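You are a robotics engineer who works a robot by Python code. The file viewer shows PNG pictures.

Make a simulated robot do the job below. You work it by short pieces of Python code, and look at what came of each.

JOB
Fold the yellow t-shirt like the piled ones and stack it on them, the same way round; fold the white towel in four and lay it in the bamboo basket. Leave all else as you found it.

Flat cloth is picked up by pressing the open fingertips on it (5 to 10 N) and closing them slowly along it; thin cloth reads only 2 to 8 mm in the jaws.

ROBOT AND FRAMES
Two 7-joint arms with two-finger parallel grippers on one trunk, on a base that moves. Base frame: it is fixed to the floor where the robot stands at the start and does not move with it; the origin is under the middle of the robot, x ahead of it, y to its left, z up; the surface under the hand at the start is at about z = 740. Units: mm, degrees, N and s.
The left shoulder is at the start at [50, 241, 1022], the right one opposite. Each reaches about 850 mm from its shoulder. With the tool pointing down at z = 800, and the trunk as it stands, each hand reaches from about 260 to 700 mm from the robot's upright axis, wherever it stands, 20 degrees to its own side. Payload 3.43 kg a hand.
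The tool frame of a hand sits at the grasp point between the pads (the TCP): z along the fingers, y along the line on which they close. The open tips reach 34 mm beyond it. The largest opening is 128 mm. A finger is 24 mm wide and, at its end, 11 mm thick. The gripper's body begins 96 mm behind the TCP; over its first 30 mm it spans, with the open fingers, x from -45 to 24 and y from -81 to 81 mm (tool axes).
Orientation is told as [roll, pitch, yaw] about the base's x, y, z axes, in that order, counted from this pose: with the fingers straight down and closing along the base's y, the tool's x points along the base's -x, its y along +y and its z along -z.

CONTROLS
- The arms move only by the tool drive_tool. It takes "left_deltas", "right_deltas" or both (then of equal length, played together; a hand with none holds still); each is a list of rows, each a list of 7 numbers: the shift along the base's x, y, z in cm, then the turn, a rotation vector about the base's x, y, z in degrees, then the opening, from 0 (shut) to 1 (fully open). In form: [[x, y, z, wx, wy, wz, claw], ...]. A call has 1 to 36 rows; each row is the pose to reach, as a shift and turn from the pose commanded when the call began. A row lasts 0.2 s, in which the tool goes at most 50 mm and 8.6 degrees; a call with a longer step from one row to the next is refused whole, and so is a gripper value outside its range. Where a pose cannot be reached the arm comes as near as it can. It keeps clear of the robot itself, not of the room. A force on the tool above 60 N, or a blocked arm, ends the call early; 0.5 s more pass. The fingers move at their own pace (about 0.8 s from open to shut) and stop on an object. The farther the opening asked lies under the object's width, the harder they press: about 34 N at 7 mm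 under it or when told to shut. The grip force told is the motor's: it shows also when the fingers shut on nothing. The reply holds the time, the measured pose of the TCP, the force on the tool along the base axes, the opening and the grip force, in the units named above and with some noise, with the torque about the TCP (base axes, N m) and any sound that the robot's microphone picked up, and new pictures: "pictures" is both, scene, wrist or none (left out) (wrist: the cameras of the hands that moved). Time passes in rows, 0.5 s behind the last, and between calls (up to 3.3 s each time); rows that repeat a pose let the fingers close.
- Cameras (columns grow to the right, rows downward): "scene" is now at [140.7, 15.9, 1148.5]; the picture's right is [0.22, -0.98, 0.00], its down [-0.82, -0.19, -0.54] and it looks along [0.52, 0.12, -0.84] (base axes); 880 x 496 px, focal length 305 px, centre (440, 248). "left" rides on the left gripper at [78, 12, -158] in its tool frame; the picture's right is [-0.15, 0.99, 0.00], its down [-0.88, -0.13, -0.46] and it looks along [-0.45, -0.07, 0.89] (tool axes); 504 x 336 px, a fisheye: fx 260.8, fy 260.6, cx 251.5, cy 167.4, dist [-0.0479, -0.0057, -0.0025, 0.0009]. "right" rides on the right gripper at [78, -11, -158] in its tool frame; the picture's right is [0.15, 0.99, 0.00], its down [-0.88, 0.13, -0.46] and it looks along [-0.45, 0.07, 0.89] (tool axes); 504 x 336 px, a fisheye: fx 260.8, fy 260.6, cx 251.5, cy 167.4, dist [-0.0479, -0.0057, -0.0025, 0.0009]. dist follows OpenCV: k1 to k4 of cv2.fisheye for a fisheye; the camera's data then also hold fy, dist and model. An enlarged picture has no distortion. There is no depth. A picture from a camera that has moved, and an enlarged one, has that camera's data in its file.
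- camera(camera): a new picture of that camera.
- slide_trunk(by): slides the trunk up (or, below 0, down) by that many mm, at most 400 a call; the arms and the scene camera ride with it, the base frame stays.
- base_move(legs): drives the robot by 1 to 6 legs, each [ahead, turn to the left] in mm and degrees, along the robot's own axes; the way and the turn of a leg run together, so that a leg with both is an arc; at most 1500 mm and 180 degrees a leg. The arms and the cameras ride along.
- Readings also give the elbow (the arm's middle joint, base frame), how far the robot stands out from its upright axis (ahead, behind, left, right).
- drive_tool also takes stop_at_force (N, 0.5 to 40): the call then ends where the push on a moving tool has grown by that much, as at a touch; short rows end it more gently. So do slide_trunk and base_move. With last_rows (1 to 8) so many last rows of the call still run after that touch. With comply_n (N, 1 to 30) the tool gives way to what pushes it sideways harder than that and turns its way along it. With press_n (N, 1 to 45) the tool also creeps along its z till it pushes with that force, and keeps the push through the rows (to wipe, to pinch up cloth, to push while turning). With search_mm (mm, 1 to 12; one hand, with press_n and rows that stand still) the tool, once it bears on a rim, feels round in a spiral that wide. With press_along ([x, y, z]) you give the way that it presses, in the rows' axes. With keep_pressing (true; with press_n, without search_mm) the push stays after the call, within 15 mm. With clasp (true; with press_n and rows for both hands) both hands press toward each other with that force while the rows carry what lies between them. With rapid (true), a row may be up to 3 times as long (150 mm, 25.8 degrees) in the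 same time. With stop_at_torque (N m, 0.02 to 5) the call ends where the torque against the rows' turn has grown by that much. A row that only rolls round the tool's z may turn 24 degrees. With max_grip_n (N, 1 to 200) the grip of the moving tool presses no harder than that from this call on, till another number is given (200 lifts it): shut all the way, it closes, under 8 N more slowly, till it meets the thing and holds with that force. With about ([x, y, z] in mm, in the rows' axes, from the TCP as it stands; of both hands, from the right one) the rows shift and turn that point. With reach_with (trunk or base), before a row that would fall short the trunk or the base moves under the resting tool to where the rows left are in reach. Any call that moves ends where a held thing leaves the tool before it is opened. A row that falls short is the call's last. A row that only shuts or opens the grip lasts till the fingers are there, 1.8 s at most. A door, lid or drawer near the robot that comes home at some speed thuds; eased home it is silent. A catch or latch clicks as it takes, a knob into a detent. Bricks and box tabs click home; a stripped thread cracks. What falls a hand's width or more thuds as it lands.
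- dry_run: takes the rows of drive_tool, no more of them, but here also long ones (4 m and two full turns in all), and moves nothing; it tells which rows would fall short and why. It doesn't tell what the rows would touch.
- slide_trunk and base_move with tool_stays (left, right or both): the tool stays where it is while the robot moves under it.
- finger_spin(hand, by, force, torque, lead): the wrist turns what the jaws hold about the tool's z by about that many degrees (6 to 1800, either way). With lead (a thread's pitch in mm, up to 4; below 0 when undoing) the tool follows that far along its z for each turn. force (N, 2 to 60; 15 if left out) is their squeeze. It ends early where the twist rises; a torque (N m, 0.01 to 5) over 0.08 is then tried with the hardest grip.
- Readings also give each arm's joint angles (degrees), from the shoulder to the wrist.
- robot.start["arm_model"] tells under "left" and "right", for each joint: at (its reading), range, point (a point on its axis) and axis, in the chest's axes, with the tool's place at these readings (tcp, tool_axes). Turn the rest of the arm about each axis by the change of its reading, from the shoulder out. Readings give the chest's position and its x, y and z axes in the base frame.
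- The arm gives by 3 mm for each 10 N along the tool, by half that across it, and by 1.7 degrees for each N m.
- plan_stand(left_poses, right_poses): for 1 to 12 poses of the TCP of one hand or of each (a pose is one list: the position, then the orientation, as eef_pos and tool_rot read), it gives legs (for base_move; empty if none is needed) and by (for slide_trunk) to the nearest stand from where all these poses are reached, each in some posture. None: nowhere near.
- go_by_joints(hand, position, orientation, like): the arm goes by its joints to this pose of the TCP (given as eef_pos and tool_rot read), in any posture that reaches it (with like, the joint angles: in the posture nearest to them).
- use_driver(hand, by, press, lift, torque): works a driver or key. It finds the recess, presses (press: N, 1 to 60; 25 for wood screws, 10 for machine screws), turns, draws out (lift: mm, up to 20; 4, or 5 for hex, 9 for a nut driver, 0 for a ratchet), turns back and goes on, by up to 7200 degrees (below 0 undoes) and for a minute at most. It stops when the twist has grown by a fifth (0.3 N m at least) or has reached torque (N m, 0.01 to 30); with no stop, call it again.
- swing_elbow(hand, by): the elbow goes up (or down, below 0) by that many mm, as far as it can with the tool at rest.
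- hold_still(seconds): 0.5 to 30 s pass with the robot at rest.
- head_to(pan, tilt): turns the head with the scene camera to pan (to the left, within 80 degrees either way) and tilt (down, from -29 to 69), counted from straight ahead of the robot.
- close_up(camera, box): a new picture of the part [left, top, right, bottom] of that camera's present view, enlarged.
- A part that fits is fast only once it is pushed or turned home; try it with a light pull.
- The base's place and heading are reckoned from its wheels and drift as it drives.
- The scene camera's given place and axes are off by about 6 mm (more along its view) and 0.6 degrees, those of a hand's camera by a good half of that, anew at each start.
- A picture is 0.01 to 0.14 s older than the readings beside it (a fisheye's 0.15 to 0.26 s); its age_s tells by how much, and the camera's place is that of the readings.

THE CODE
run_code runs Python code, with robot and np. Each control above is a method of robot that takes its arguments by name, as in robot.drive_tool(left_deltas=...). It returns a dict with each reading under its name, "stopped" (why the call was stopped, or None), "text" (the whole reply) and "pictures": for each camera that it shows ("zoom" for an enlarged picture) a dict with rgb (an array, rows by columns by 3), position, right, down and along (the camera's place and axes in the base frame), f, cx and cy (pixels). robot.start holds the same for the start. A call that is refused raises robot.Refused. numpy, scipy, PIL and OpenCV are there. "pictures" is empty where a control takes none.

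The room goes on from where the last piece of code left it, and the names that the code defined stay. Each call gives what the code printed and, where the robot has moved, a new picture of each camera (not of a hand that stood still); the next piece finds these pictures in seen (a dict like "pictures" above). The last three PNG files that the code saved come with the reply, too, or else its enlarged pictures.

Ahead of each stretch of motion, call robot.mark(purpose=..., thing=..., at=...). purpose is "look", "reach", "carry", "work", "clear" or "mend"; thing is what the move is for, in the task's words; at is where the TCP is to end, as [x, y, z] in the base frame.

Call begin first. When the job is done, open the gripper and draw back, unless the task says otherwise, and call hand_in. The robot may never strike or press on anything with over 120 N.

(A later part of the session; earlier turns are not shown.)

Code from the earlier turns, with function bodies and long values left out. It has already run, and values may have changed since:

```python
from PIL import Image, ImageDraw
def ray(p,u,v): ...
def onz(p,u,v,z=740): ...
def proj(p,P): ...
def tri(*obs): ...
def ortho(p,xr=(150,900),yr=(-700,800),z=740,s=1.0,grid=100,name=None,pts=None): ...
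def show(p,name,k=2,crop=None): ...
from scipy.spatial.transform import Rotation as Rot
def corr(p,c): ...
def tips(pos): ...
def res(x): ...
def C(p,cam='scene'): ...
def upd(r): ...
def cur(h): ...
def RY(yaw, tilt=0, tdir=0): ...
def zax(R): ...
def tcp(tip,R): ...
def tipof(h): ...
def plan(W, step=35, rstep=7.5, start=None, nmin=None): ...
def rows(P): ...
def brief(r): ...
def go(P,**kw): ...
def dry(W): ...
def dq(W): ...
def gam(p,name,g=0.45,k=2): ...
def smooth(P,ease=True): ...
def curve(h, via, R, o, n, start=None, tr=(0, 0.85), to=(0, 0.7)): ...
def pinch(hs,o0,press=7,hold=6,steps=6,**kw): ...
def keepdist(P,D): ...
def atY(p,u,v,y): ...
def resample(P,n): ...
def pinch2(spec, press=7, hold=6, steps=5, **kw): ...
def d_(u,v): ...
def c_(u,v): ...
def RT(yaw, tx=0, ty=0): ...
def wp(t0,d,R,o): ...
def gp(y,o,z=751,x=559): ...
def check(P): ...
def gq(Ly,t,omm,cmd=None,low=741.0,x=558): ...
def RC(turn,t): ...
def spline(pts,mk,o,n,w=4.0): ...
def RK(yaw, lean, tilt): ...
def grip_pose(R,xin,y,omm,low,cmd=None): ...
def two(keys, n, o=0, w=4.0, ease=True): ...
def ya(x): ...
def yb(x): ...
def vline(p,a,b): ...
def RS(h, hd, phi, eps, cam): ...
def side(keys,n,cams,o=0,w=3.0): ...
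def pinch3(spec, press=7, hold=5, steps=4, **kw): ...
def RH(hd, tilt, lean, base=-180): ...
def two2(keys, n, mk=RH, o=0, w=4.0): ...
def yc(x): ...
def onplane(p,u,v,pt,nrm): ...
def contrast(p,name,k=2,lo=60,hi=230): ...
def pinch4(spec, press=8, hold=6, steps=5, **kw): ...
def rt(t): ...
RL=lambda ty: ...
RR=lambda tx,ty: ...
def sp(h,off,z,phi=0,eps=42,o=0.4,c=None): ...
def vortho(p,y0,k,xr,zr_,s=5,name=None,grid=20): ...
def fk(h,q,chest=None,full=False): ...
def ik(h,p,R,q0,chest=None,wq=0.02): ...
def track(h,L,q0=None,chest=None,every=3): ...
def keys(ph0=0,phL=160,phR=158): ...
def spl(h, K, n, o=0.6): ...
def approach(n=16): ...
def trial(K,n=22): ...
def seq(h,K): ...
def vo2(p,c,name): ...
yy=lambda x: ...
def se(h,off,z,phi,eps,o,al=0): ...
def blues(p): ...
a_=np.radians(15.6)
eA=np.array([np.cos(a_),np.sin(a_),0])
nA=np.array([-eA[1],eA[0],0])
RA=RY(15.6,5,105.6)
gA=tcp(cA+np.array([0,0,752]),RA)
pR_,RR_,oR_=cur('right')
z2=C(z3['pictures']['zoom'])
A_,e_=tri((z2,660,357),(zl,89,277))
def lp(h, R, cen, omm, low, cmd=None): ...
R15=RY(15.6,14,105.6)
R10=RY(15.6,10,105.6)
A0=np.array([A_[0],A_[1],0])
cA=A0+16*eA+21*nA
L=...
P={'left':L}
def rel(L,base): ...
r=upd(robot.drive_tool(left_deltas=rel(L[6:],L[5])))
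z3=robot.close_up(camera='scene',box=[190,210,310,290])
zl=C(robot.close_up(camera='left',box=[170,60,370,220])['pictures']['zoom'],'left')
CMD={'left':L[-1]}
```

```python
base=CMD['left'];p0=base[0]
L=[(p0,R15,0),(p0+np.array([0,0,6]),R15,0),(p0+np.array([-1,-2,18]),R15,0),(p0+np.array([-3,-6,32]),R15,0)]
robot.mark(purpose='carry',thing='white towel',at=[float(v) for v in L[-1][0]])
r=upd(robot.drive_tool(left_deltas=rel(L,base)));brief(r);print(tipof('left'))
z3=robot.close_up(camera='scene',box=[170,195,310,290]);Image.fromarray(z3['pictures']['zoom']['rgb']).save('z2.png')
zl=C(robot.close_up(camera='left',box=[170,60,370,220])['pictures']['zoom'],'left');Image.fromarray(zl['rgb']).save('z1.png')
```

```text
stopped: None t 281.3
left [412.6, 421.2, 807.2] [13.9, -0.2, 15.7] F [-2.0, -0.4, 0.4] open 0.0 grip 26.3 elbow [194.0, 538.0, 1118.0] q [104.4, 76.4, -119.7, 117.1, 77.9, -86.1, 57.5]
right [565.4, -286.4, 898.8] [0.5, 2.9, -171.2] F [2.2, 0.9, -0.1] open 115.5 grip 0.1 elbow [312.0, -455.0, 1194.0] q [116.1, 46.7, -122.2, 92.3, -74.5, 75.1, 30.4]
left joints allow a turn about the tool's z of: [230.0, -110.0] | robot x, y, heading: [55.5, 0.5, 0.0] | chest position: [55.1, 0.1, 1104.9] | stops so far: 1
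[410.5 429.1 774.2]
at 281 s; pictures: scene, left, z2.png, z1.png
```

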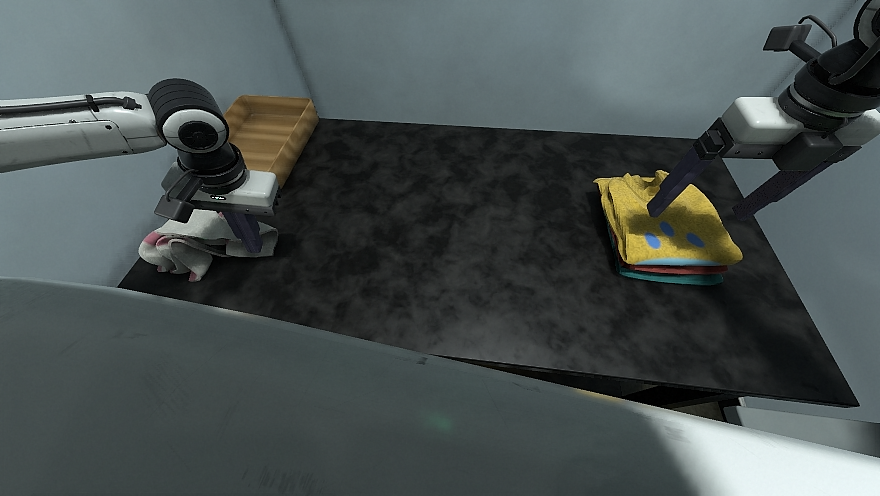

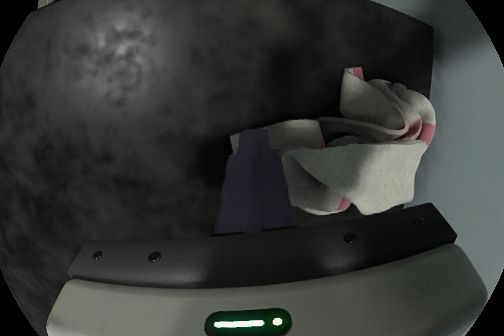

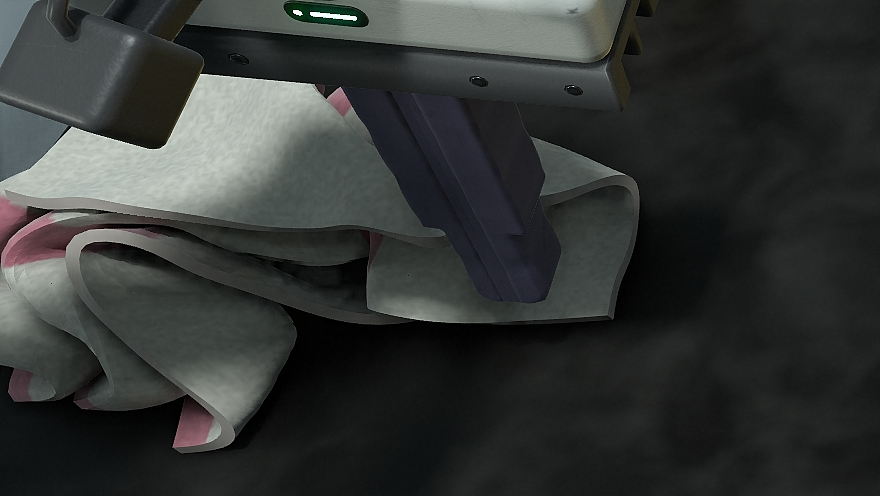

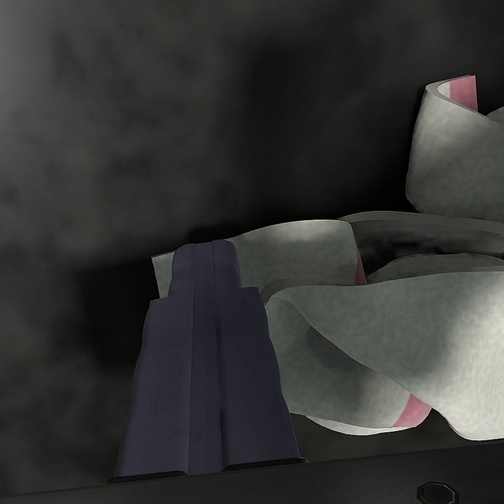

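```python
z2=C(z3['pictures']['zoom'])
print('A',tri((z2,612,318),(zl,152,257)))
print('curl end',[onz(z2,637,185,z).round(1) for z in(752,757,762)])
print('fold',[onz(z2,540,140,z).round(1) for z in(755,762,770)],[onz(z2,590,158,z).round(1) for z in(755,762,770)])
ortho(z2,xr=(370,520),yr=(380,560),z=757,s=5,grid=20,name='o.png')
ortho(zl,xr=(370,520),yr=(380,560),z=757,s=5,grid=20,name='ol.png')
```

```text
A (array([415.8, 416.4, 739. ]), [0.1, 0.1])
curl end [array([466. , 427.1, 752. ]), array([463.2, 422.9, 757. ]), array([460.3, 418.8, 762. ])]
fold [array([476.2, 472.7, 755. ]), array([472.1, 466.2, 762. ]), array([467.4, 458.8, 770. ])] [array([472.3, 448.9, 755. ]), array([468.2, 442.8, 762. ]), array([463.5, 435.7, 770. ])]
at 281 s; pictures: o.png, ol.png
```

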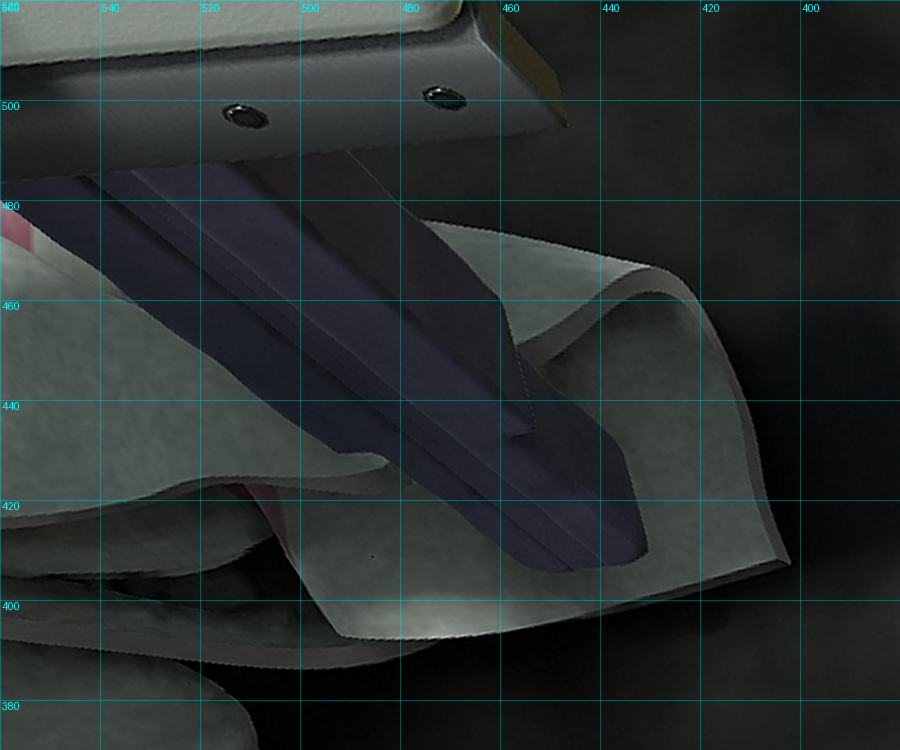

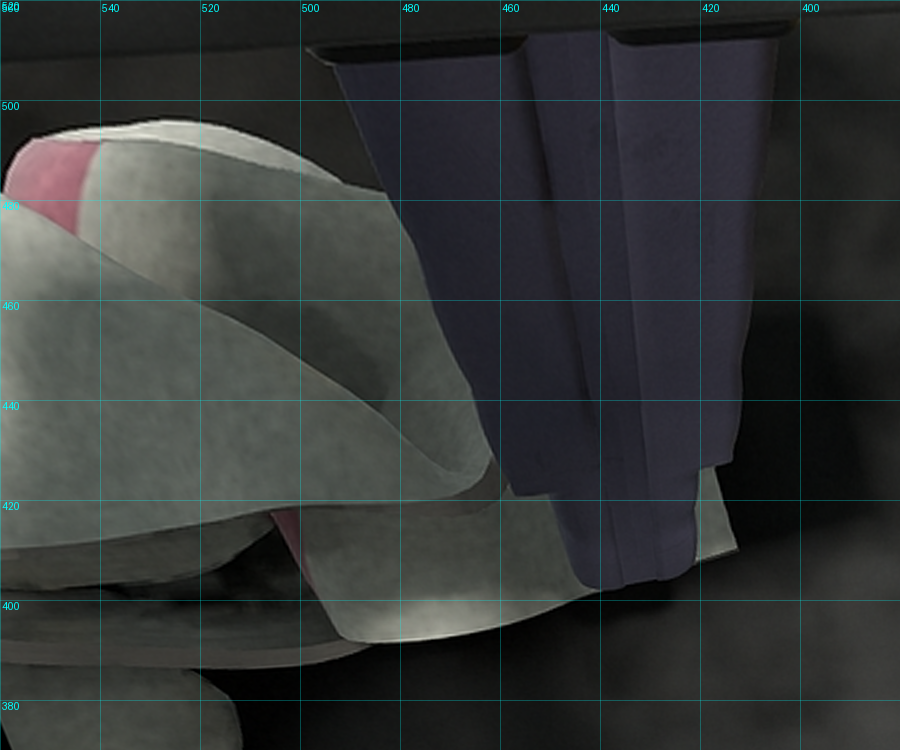

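```python
RG=RT(-85,0,0);cG=np.array([441.,438,0])
g=tcp(cG+np.array([0,0,790]),RG)
L=curve('left',[(420,428,835),g+np.array([0,0,12]),g],RG,0.66,13,tr=(0,0.95),to=(0.1,0.9))
L+=[(tcp(cG+np.array([0,0,z]),RG),RG,0.66) for z in(772,757,748)]
P={'left':L}
if check(P):
    robot.mark(purpose='mend',thing='white towel',at=[441.,438.,775.])
    go(P);print(tipof('left'))
    z3=robot.close_up(camera='scene',box=[190,195,330,290]);Image.fromarray(z3['pictures']['zoom']['rgb']).save('z2.png')
    zl=C(robot.close_up(camera='left',box=[150,40,370,220])['pictures']['zoom'],'left');Image.fromarray(zl['rgb']).save('z1.png')
```

```text
left 16 max step 18.0 max turn 8.2
every row is in reach
stopped: None t 285.0
left [440.6, 437.9, 782.6] [0.2, 0.1, -85.3] F [-1.6, 1.4, 6.3] open 84.2 grip 0.0 elbow [175.0, 544.0, 1112.0] q [102.1, 80.3, -120.1, 106.1, 86.7, -71.9, -59.5]
right [565.1, -286.6, 898.8] [0.5, 2.9, -171.2] F [2.4, 0.9, -0.3] open 115.5 grip 0.1 elbow [312.0, -455.0, 1197.0] q [116.1, 46.6, -122.6, 92.4, -74.5, 74.7, 30.4]
left joints allow a turn about the tool's z of: [110.0, -230.0] | robot x, y, heading: [55.5, 0.5, 0.0] | chest position: [54.8, -0.1, 1107.4] | stops so far: 1
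[440.7 438.  748.6]
at 285 s; pictures: scene, left, z2.png, z1.png
```

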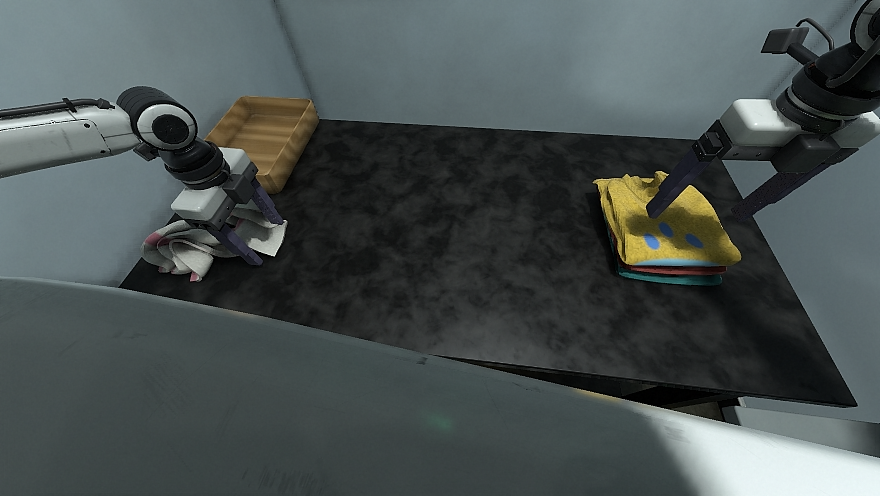

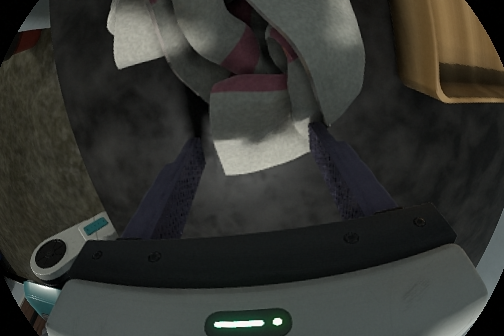

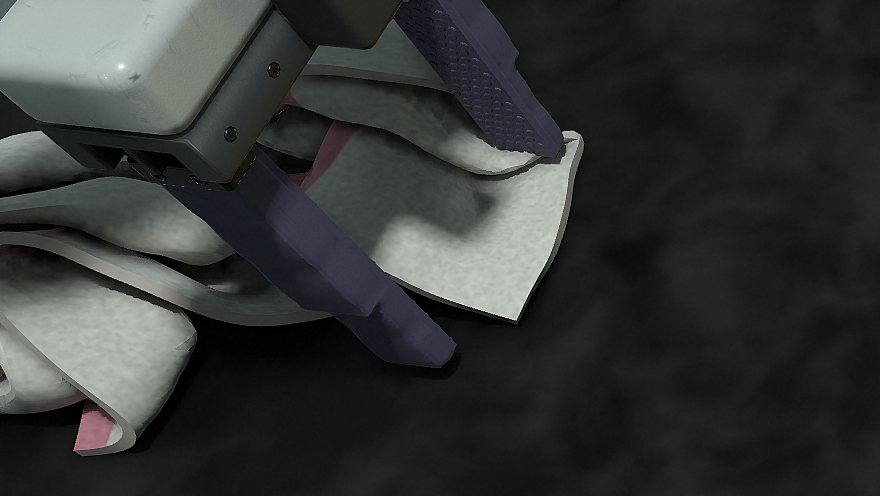

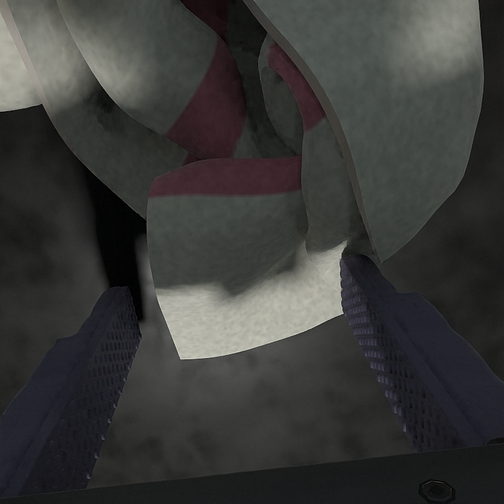

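```python
z2=C(z3['pictures']['zoom'])
print('A',tri((z2,518,320),(zl,181,359)))
print('pink/edge',tri((z2,335,123),(zl,302,190)))
fp=lambda h,o=None:[(tipof(h)+s*cur(h)[1].apply([0,1,0])*((cur(h)[2]*64 if o is None else o/2))) for s in(1,-1)]
ortho(z2,xr=(370,530),yr=(380,560),z=743,s=5,grid=20,name='o.png',pts=fp('left'))
ortho(zl,xr=(370,530),yr=(380,560),z=743,s=5,grid=20,name='ol.png',pts=fp('left'))
```

```text
A (array([414.4, 409. , 745.4]), [0.6, 0.6])
pink/edge (array([460.8, 486.7, 786.3]), [2.1, 2.1])
at 285 s; pictures: o.png, ol.png
```

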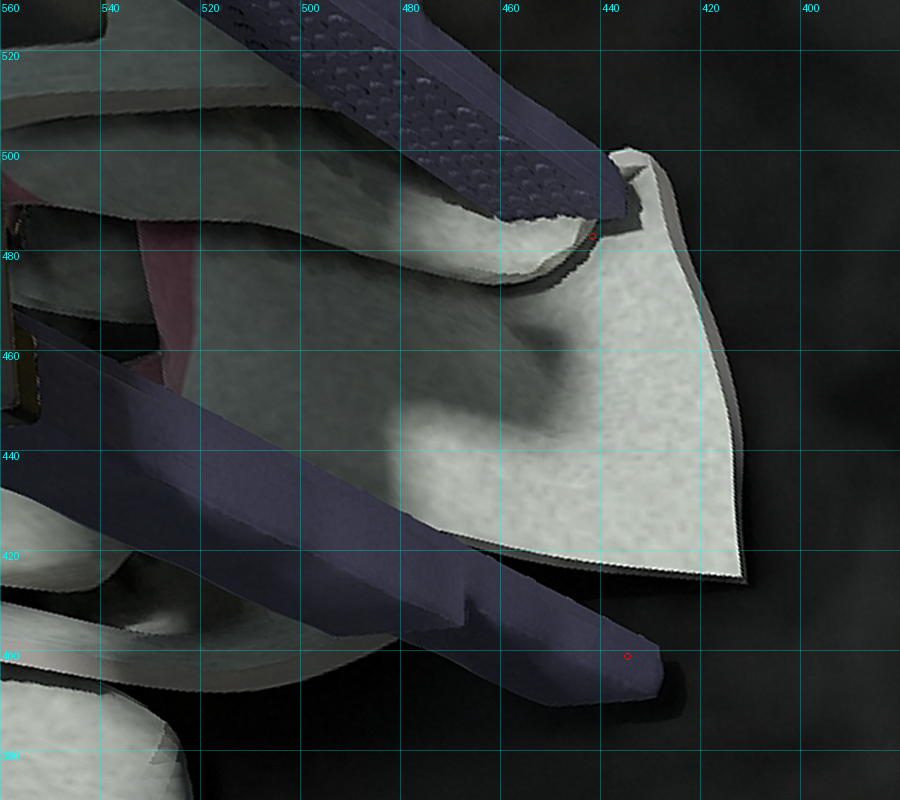

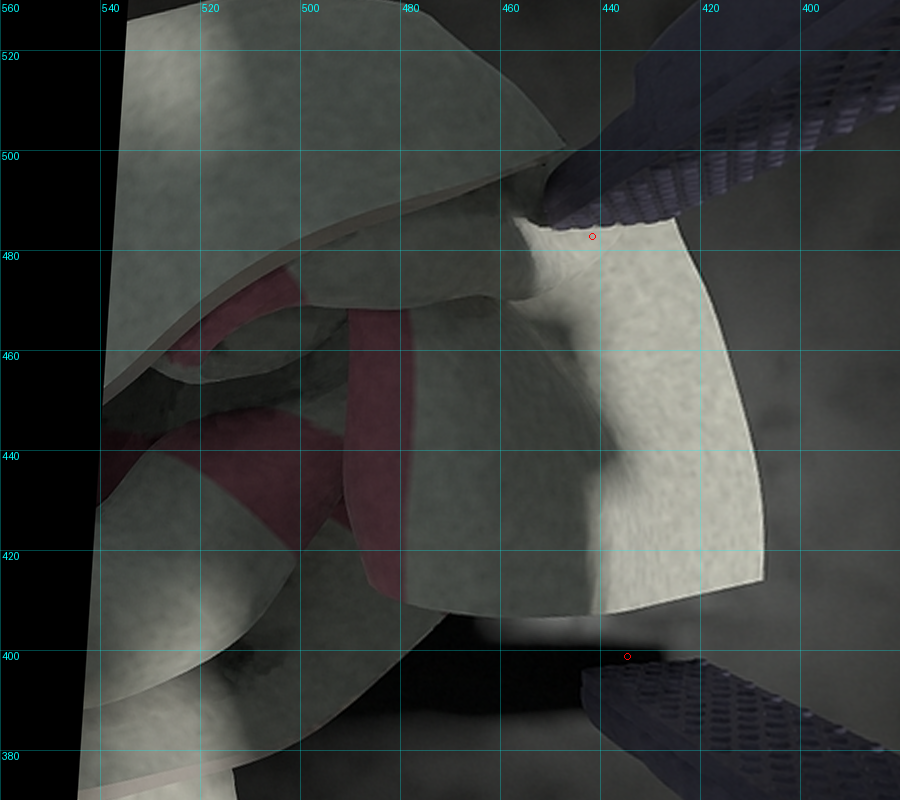

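```python
base=L[-1];h5=np.array([np.cos(np.radians(5)),np.sin(np.radians(5)),0])
far=cG+h5*42+np.array([0,0,747.])
def kp(o,lam,cmd):
    R=RY(-85,lam,5);c=h5*np.cos(np.radians(lam))+np.array([0,0,np.sin(np.radians(lam))])
    return (tcp(far-c*o/2,R),R,cmd/128)
L2=[kp(84,2.5,84),kp(84,4.6,76),kp(78,4.8,66),kp(68,5.2,55),kp(57,5.8,44),kp(46,6.5,33),kp(35,7.3,22),kp(24,8,13),kp(15,9,0),kp(9,9,0),kp(9,9,0)]
robot.mark(purpose='reach',thing='white towel',at=[float(v) for v in L2[-1][0]])
r=upd(robot.drive_tool(left_deltas=rel(L2,base)));brief(r);print(tipof('left'))
CMD['left']=L2[-1]
z3=robot.close_up(camera='scene',box=[190,195,330,290]);Image.fromarray(z3['pictures']['zoom']['rgb']).save('z2.png')
zl=C(robot.close_up(camera='left',box=[150,40,370,220])['pictures']['zoom'],'left');Image.fromarray(zl['rgb']).save('z1.png')
```

```text
stopped: None t 287.3
left [472.4, 440.7, 781.5] [9.0, 0.2, -85.1] F [-4.9, 2.7, 7.5] open 7.4 grip 9.1 elbow [172.0, 545.0, 1110.0] q [100.4, 80.9, -118.9, 106.8, 80.8, -64.2, -56.9]
right [565.1, -286.7, 898.8] [0.5, 2.9, -171.2] F [2.3, 0.7, -0.2] open 115.5 grip 0.1 elbow [312.0, -455.0, 1197.0] q [116.1, 46.6, -122.6, 92.4, -74.5, 74.7, 30.4]
left joints allow a turn about the tool's z of: [110.0, -230.0] | robot x, y, heading: [55.5, 0.5, 0.0] | chest position: [54.7, -0.3, 1107.3] | stops so far: 1
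[477.7 441.3 747.9]
at 287 s; pictures: scene, left, z2.png, z1.png
```

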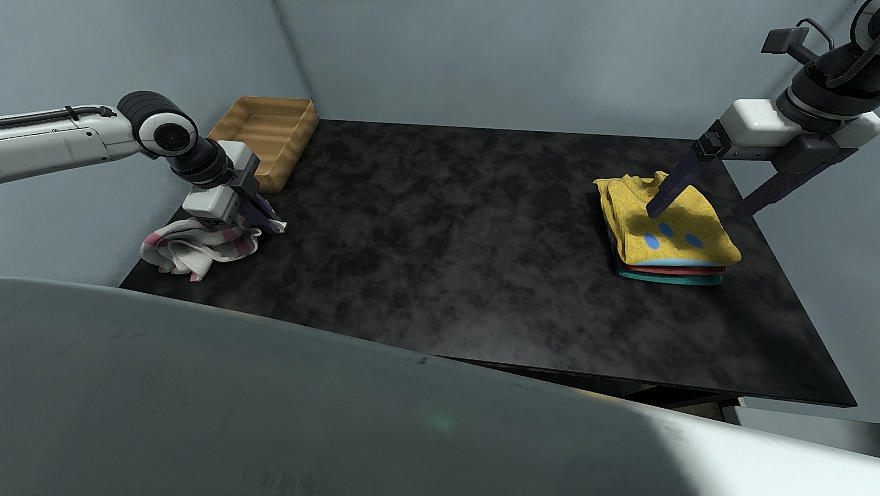

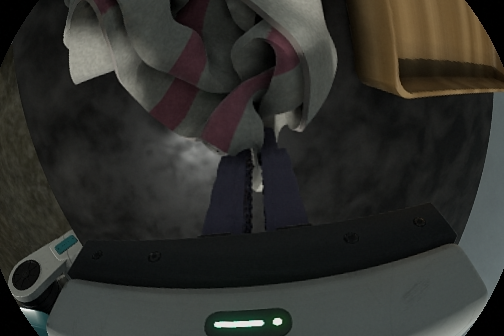

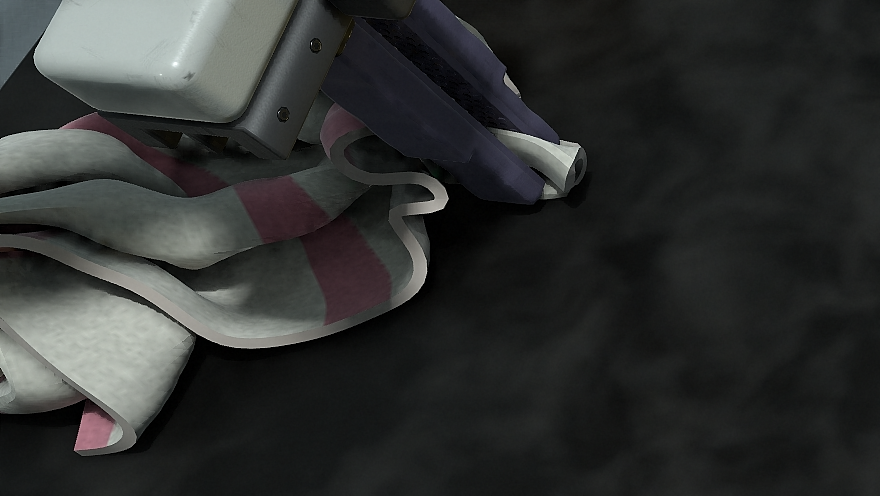

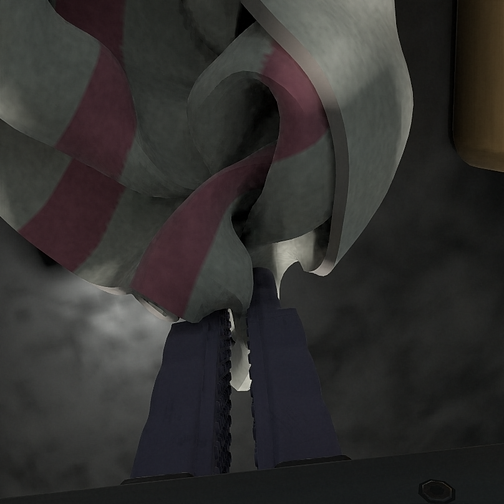

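```python
RLh=RT(-90,22,-18);gL=tcp((480,130,1260),RLh)
RRw=RT(-90,10,62);gR=tcp((450,-170,985),RRw)
P={'left':curve('left',[(465,430,980),(460,270,1220),gL],RLh,0,24),'right':curve('right',[(500,-300,980),gR],RRw,0.5,24)}
if check(P):
    robot.mark(purpose='carry',thing='white towel',at=[float(v) for v in gL])
    r=go(P)
    ps=C(robot.camera(camera='scene')['pictures']['scene']);show(ps,'s.png',2)
    pl=C(robot.camera(camera='left')['pictures']['left'],'left');pr=C(robot.camera(camera='right')['pictures']['right'],'right')
    show(pl,'l.png',2);show(pr,'r.png',2)
```

```text
left 24 max step 31.1 max turn 1.1
right 24 max step 9.9 max turn 4.6
every row is in reach
stopped: None t 292.6
left [467.8, 140.4, 1287.7] [22.0, -18.2, -90.2] F [-3.4, 3.1, 2.2] open 5.1 grip 34.1 elbow [261.0, 415.0, 1312.0] q [142.4, 37.7, -86.5, 85.1, 123.0, -99.0, -27.7]
right [444.5, -199.1, 1001.1] [9.5, 62.0, -90.7] F [2.7, 0.2, 1.8] open 63.6 grip 0.1 elbow [140.0, -550.0, 1112.9] q [110.0, 87.1, -110.0, 120.0, -34.8, 51.5, -71.4]
left joints allow a turn about the tool's z of: [150.0, -210.0] | right joints allow a turn about the tool's z of: [240.0, -100.0] | robot x, y, heading: [55.5, 0.5, 0.0] | chest position: [55.1, 0.2, 1107.4] | stops so far: 1
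at 294 s; pictures: scene, right, left, s.png, l.png, r.png
```

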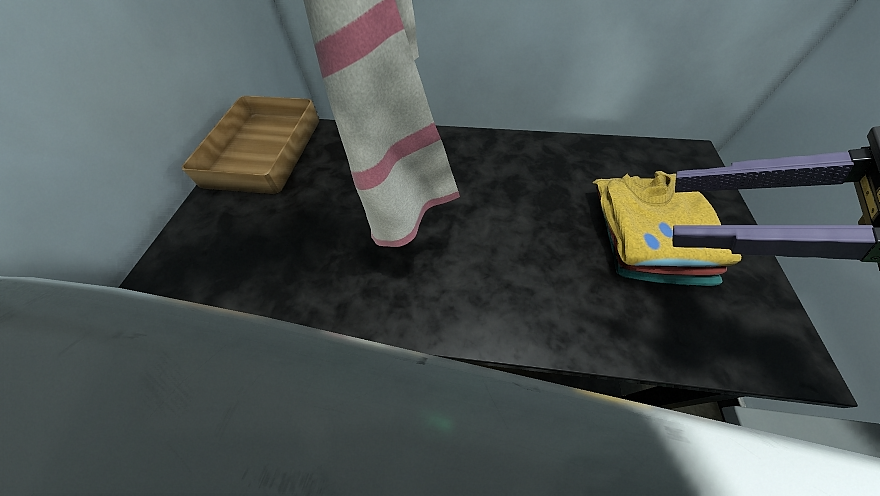

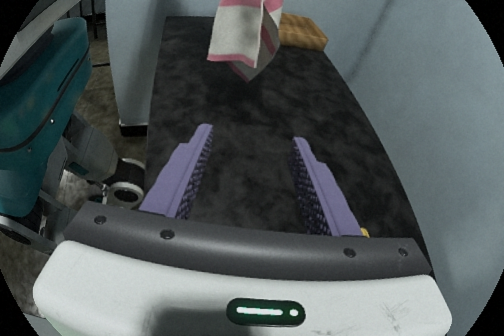

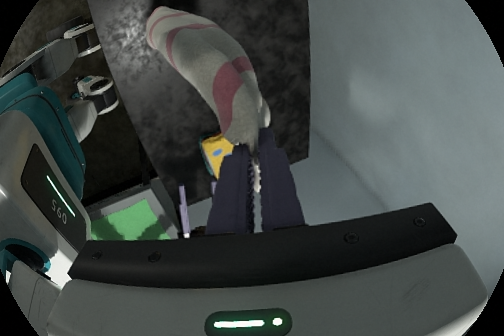

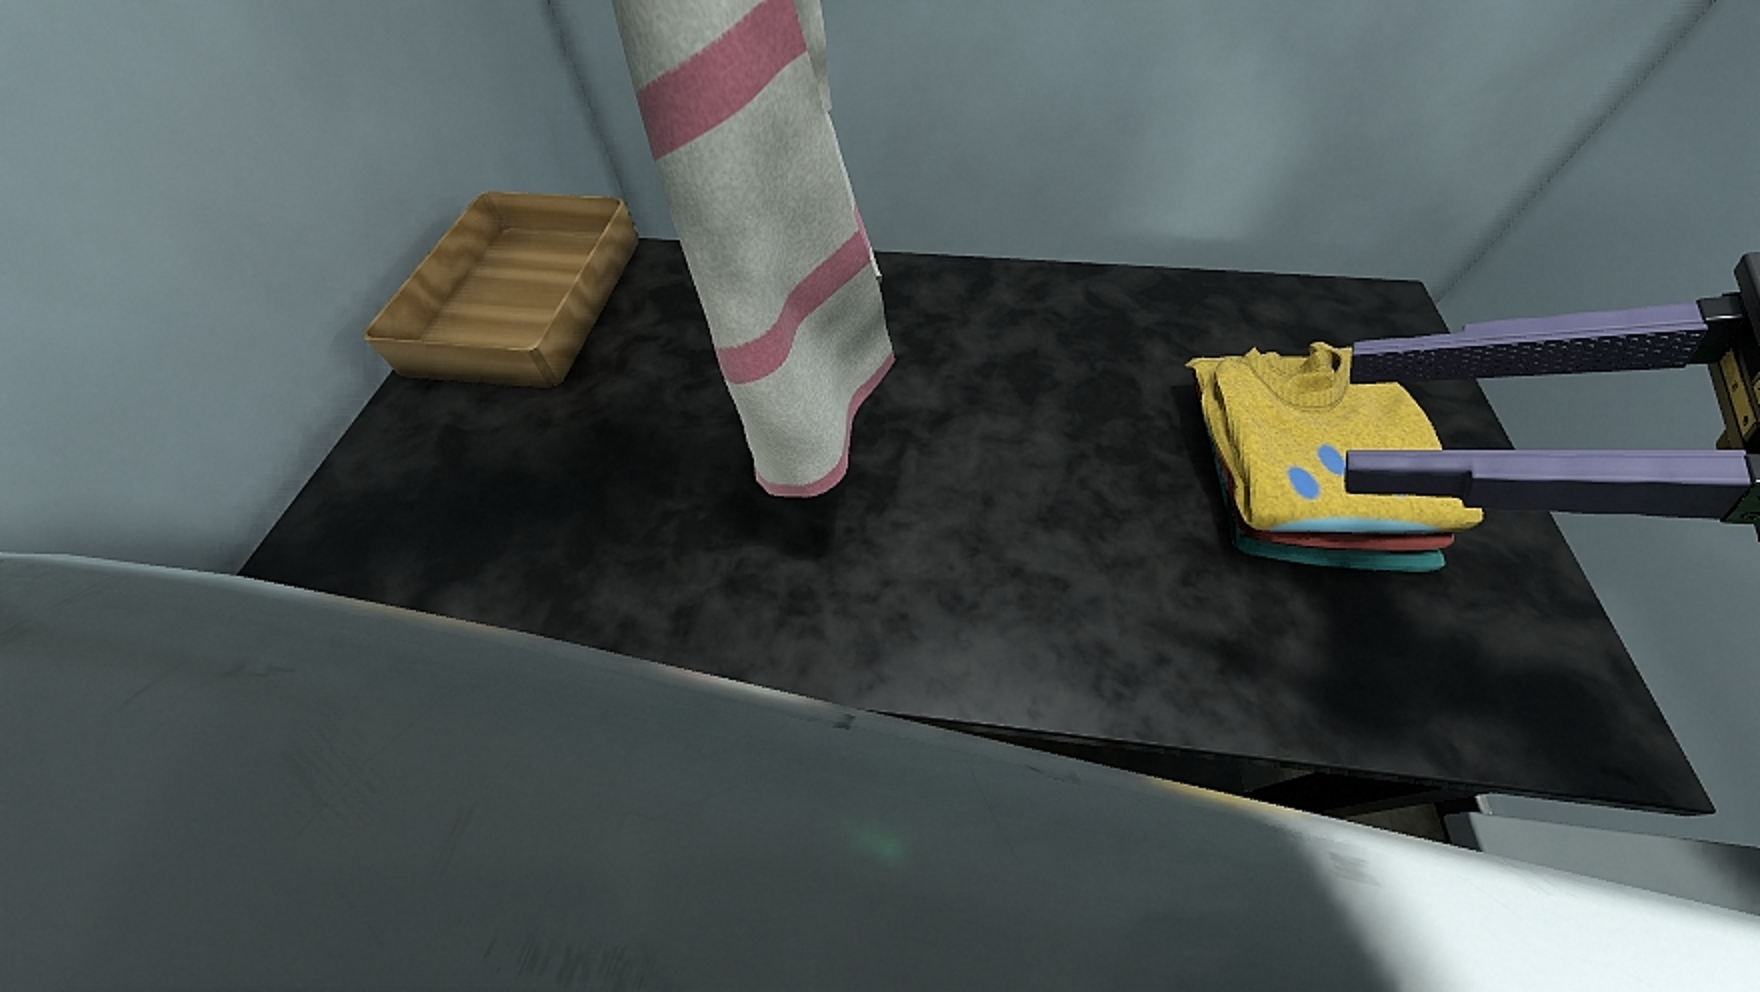

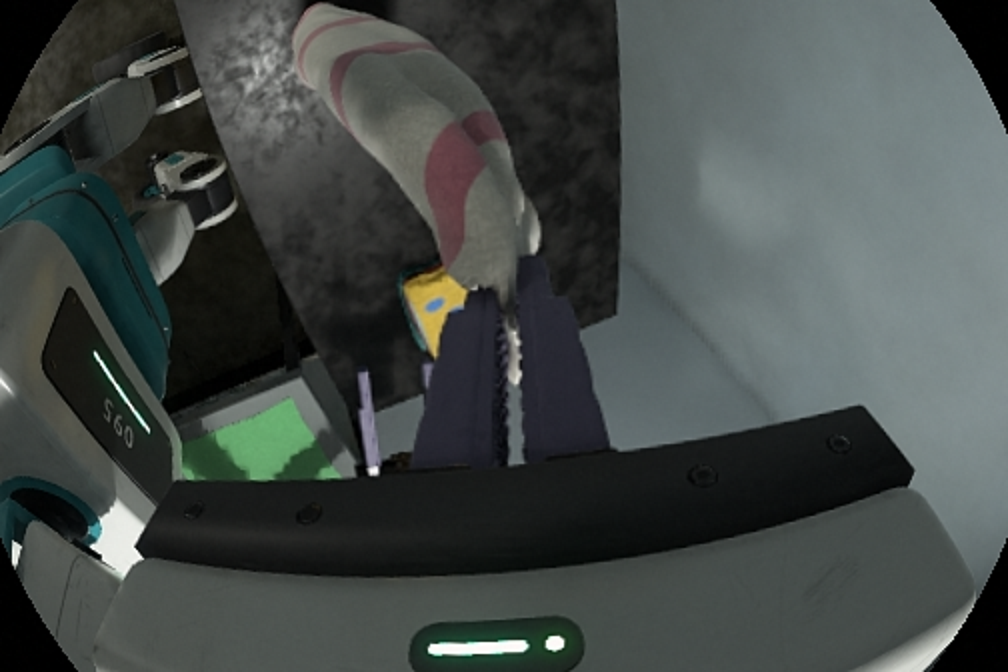

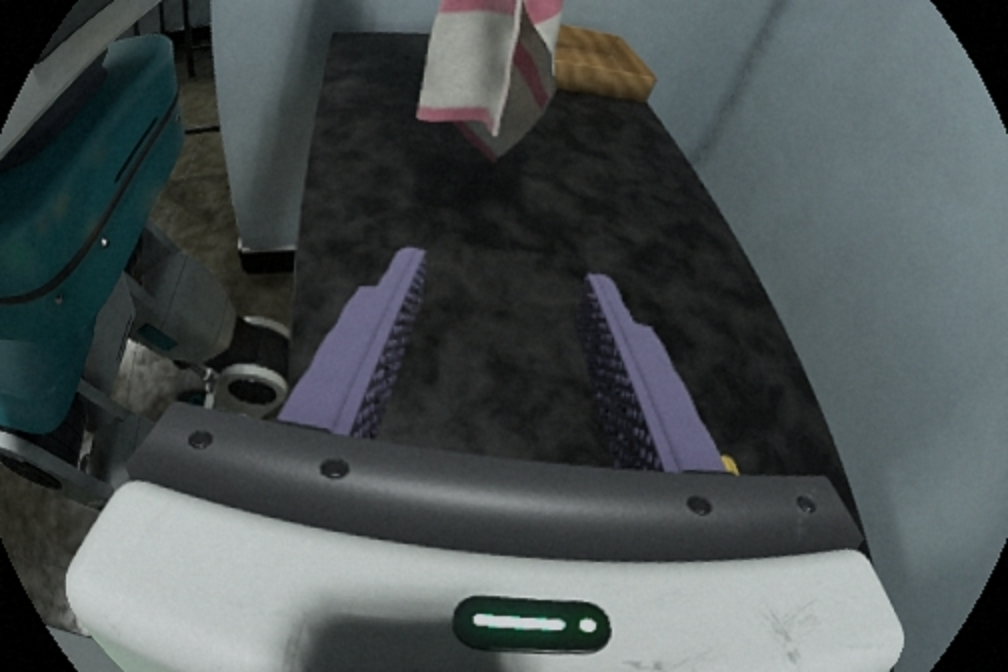

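```python
zs=C(robot.close_up(camera='scene',box=[280,0,560,260])['pictures']['zoom']);Image.fromarray(zs['rgb']).resize((1320,744),Image.BICUBIC).save('z3.png')
zr=C(robot.close_up(camera='right',box=[185,0,305,100])['pictures']['zoom'],'right');Image.fromarray(zr['rgb']).resize((1008,1008),Image.BICUBIC).save('z2.png')
zl=C(robot.close_up(camera='left',box=[130,0,330,200])['pictures']['zoom'],'left');Image.fromarray(zl['rgb']).resize((1008,1008),Image.BICUBIC).save('z1.png')
print(tri((ps,446.5,179),(pr,248,67)),tipof('left'))
```

```text
(array([497. ,  86.1, 906.7]), [18.1, 18.1]) [ 480.5  130.5 1257.8]
at 298 s; pictures: z3.png, z2.png, z1.png
```

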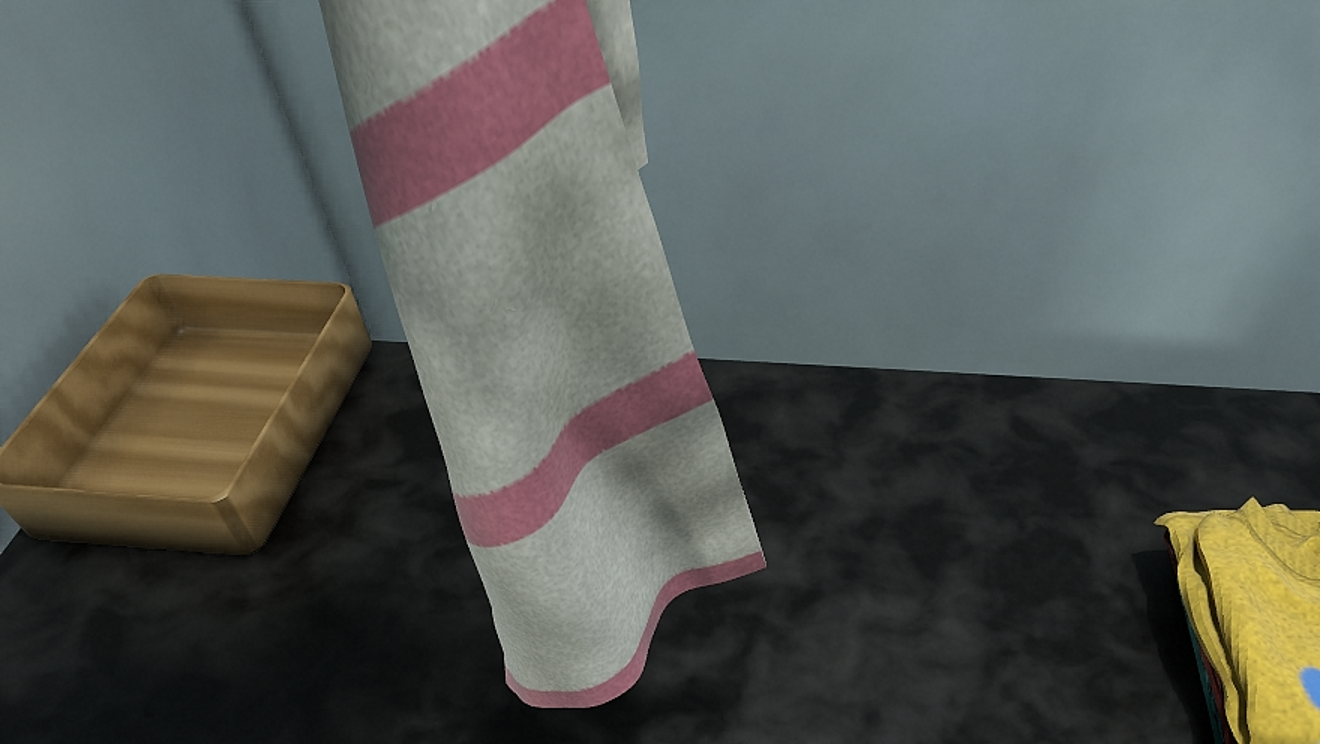

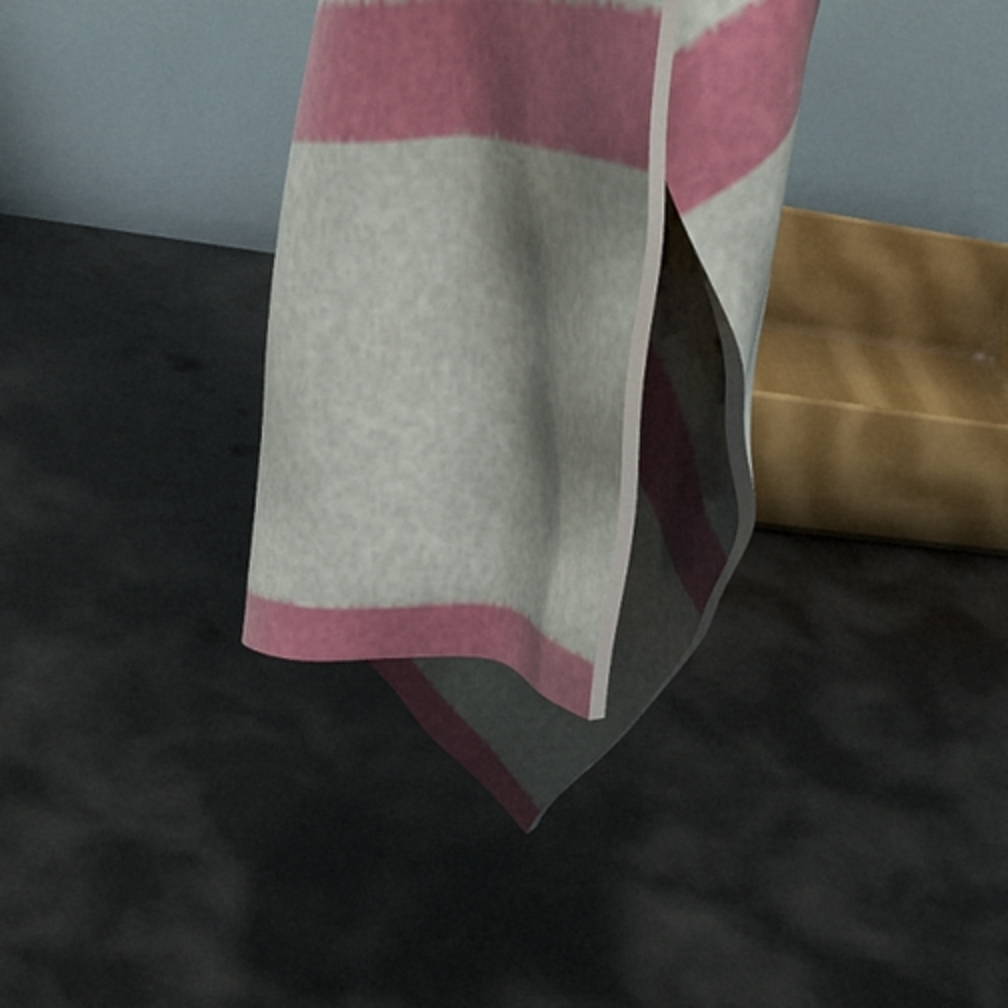

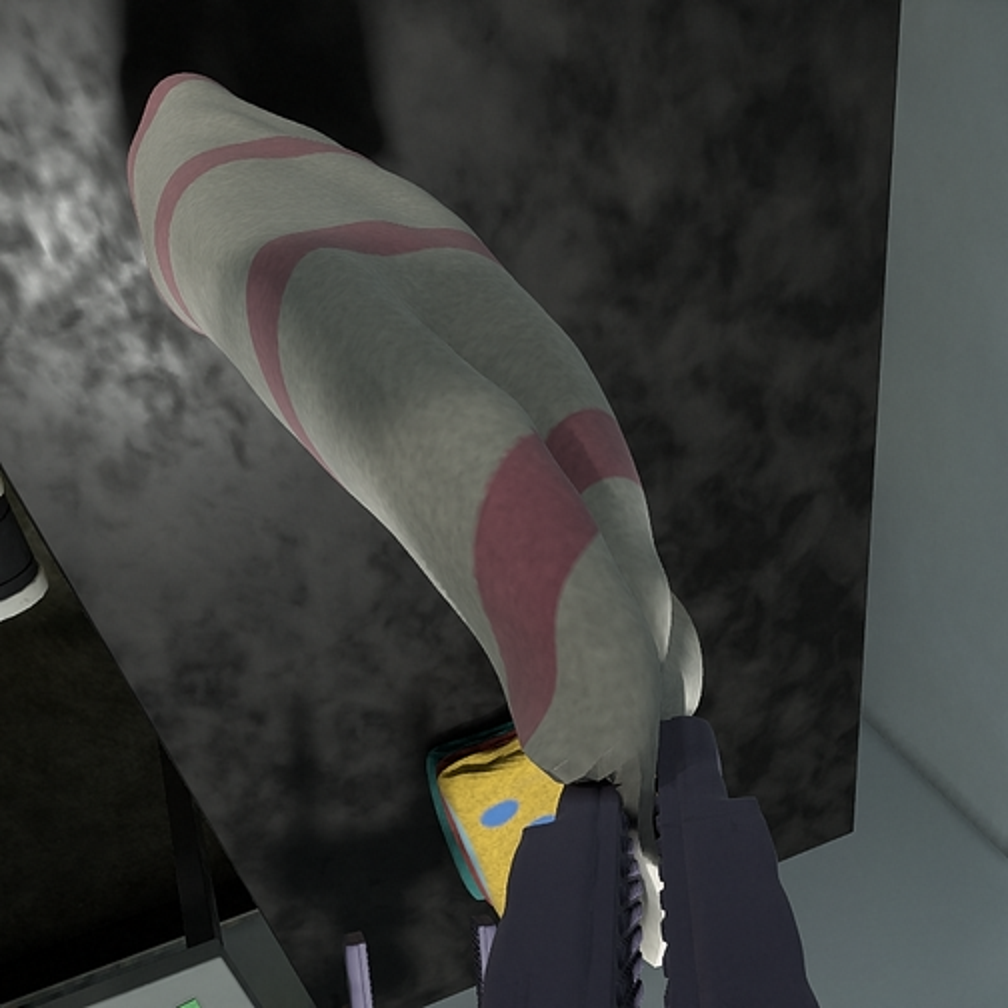

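```python
Cc=tri((zs,766/1.5,566/1.5),(zr,597/2,718/2));print('C',Cc)
print('stripe3 low',tri((zs,713/1.5,402/1.5),(zr,657/2,171/2)))
print('stripe3 up',tri((zs,695/1.5,352/1.5),(zr,667/2,12/2)))
print('bend',tri((zs,672/1.5,595/1.5),(zr,497/2,660/2)))
print('near side',tri((zs,630/1.5,690/1.5),(zr,243/2,642/2)))
print('D', [onplane for _ in [0]] and [onz(zr,530/2,832/2,z).round() for z in(745,760,775,790)])
print('B',[onz(zs,647/1.5,163/1.5,z).round() for z in(1000,1030,1050,1070)])
```

```text
C (array([496.5,  73.5, 899.5]), [2.3, 2.3])
stripe3 low (array([ 488. ,   97. , 1003.7]), [1.5, 1.5])
stripe3 up (array([ 485.1,  102.9, 1027.6]), [0.7, 0.7])
bend (array([479.8, 120.8, 882.5]), [1.1, 1.1])
near side (array([417.6, 126.9, 875.8]), [1.5, 1.5])
D [array([526., 240., 745.]), array([521., 220., 760.]), array([517., 200., 775.]), array([512., 179., 790.])]
B [array([ 679.,  177., 1000.]), array([ 618.,  158., 1030.]), array([ 578.,  145., 1050.]), array([ 537.,  133., 1070.])]
at 298 s; pictures: none, as the robot has not moved
```

```python
def Rzx(z,x):
    z=np.array(z,float);z/=np.linalg.norm(z);x=np.array(x,float);x=x-z*(x@z);x/=np.linalg.norm(x)
    return Rot.from_matrix(np.stack([x,np.cross(z,x),z],1)@np.diag([-1,1,-1]))
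dC=np.array([-0.30,0.92,-0.25]);dC/=np.linalg.norm(dC);upC=np.array([-0.08,0.22,0.97])
RC_=Rzx(dC,upC);tC=Cc[0]+32*dC+18*upC
g=tcp(tC-62*dC,RC_)
P={'right':curve('right',[g-70*dC+np.array([-10,0,5]),g],RC_,0.38,9)}
if check(P):
    robot.mark(purpose='reach',thing='white towel',at=[float(v) for v in tcp(tC,RC_)])
    r=go(P)
    zs=C(robot.close_up(camera='scene',box=[400,130,560,240])['pictures']['zoom']);Image.fromarray(zs['rgb']).save('z3.png')
    zr=C(robot.close_up(camera='right',box=[170,20,330,180])['pictures']['zoom'],'right');Image.fromarray(zr['rgb']).save('z2.png')
```

```text
right 9 max step 32.8 max turn 4.1
every row is in reach
stopped: None t 300.1
left [467.4, 139.8, 1287.7] [22.0, -18.2, -90.2] F [-2.0, 3.4, 2.7] open 4.9 grip 34.2 elbow [261.0, 415.0, 1311.0] q [142.5, 37.6, -86.4, 84.8, 123.1, -99.1, -27.7]
right [513.6, 18.4, 933.0] [2.0, 75.5, -69.8] F [3.4, 1.4, 2.6] open 48.6 grip 0.1 elbow [375.0, -393.0, 1086.0] q [86.9, 32.8, -106.4, 79.4, -5.5, 58.6, -103.3]
right joints allow a turn about the tool's z of: [300.0, -90.0] | robot x, y, heading: [55.5, 0.5, 0.0] | chest position: [55.0, -0.0, 1106.2] | stops so far: 1
at 300 s; pictures: scene, right, z3.png, z2.png
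```

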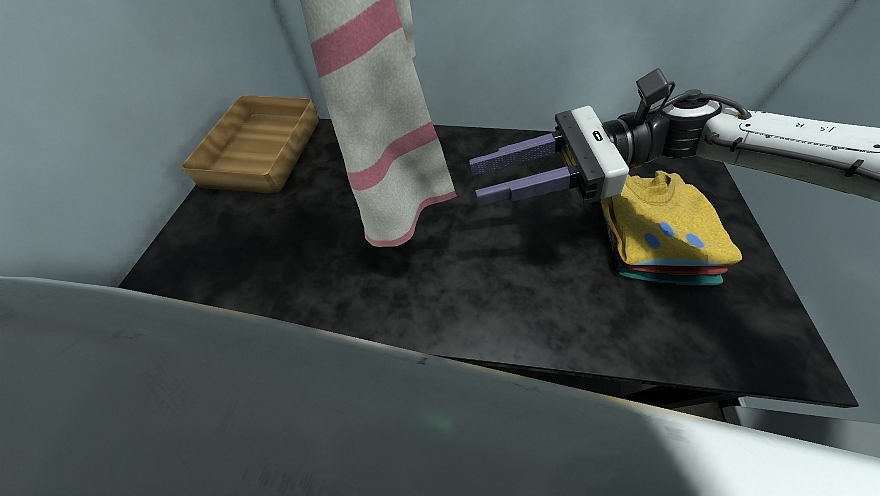

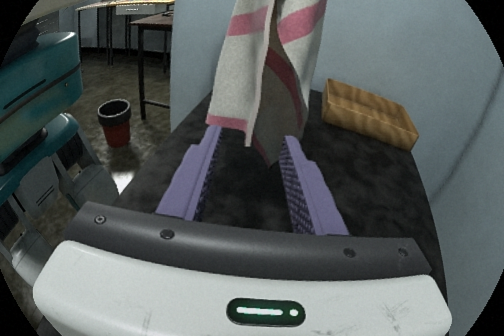

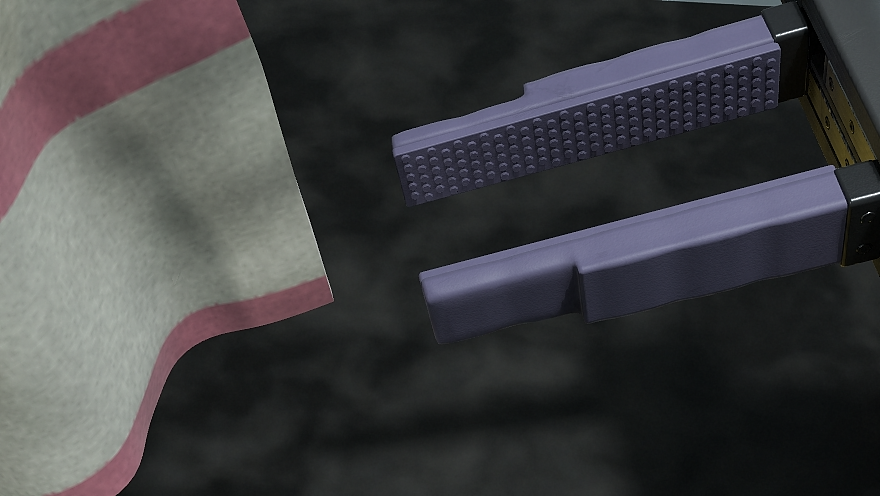

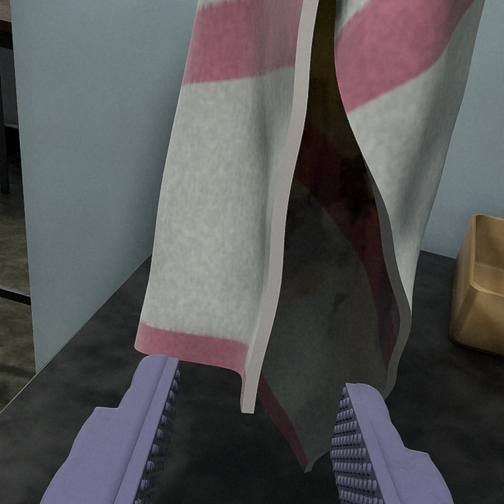

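```python
C2=tri((zs,333,301),(zr,247,414));print(C2,tri((zs,252,38),(zr,301,66)),tri((zs,190,350),(zr,238,370)))
tC=C2[0]+33*dC+17*upC;print(tC)
t0=tipof('right')
L=[(tcp(t0+(tC-t0)*f_,RC_),RC_,o) for f_,o in[(0.2,0.38),(0.5,0.38),(0.8,0.36),(0.97,0.3),(1,0.18),(1,0.08),(1,0),(1,0)]]
P={'right':L}
if check(P):
    r=go(P)
    zs=C(robot.close_up(camera='scene',box=[400,130,560,240])['pictures']['zoom']);Image.fromarray(zs['rgb']).save('z3.png')
```

```text
(array([493.5,  74.1, 901. ]), [0.5, 0.5]) (array([ 485.3,   96.5, 1006. ]), [0.3, 0.3]) (array([474.7, 118.5, 887.1]), [0.2, 0.2])
[482.2 108.2 909.2]
right 8 max step 19.2 max turn 0.1
every row is in reach
stopped: None t 302.2
left [467.4, 140.0, 1287.6] [22.0, -18.2, -90.2] F [-1.8, 3.5, 2.6] open 4.9 grip 34.1 elbow [261.0, 415.0, 1311.0] q [142.5, 37.6, -86.4, 84.8, 123.0, -99.1, -27.7]
right [493.1, 77.0, 917.6] [1.7, 75.4, -70.2] F [3.0, 0.1, 3.1] open 3.0 grip 34.0 elbow [387.9, -365.0, 1072.0] q [84.2, 27.0, -105.1, 81.8, -6.7, 50.0, -102.3]
right joints allow a turn about the tool's z of: [300.0, -100.0] | robot x, y, heading: [55.5, 0.5, 0.0] | chest position: [55.1, 0.1, 1106.2] | stops so far: 1
at 302 s; pictures: scene, right, z3.png
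```

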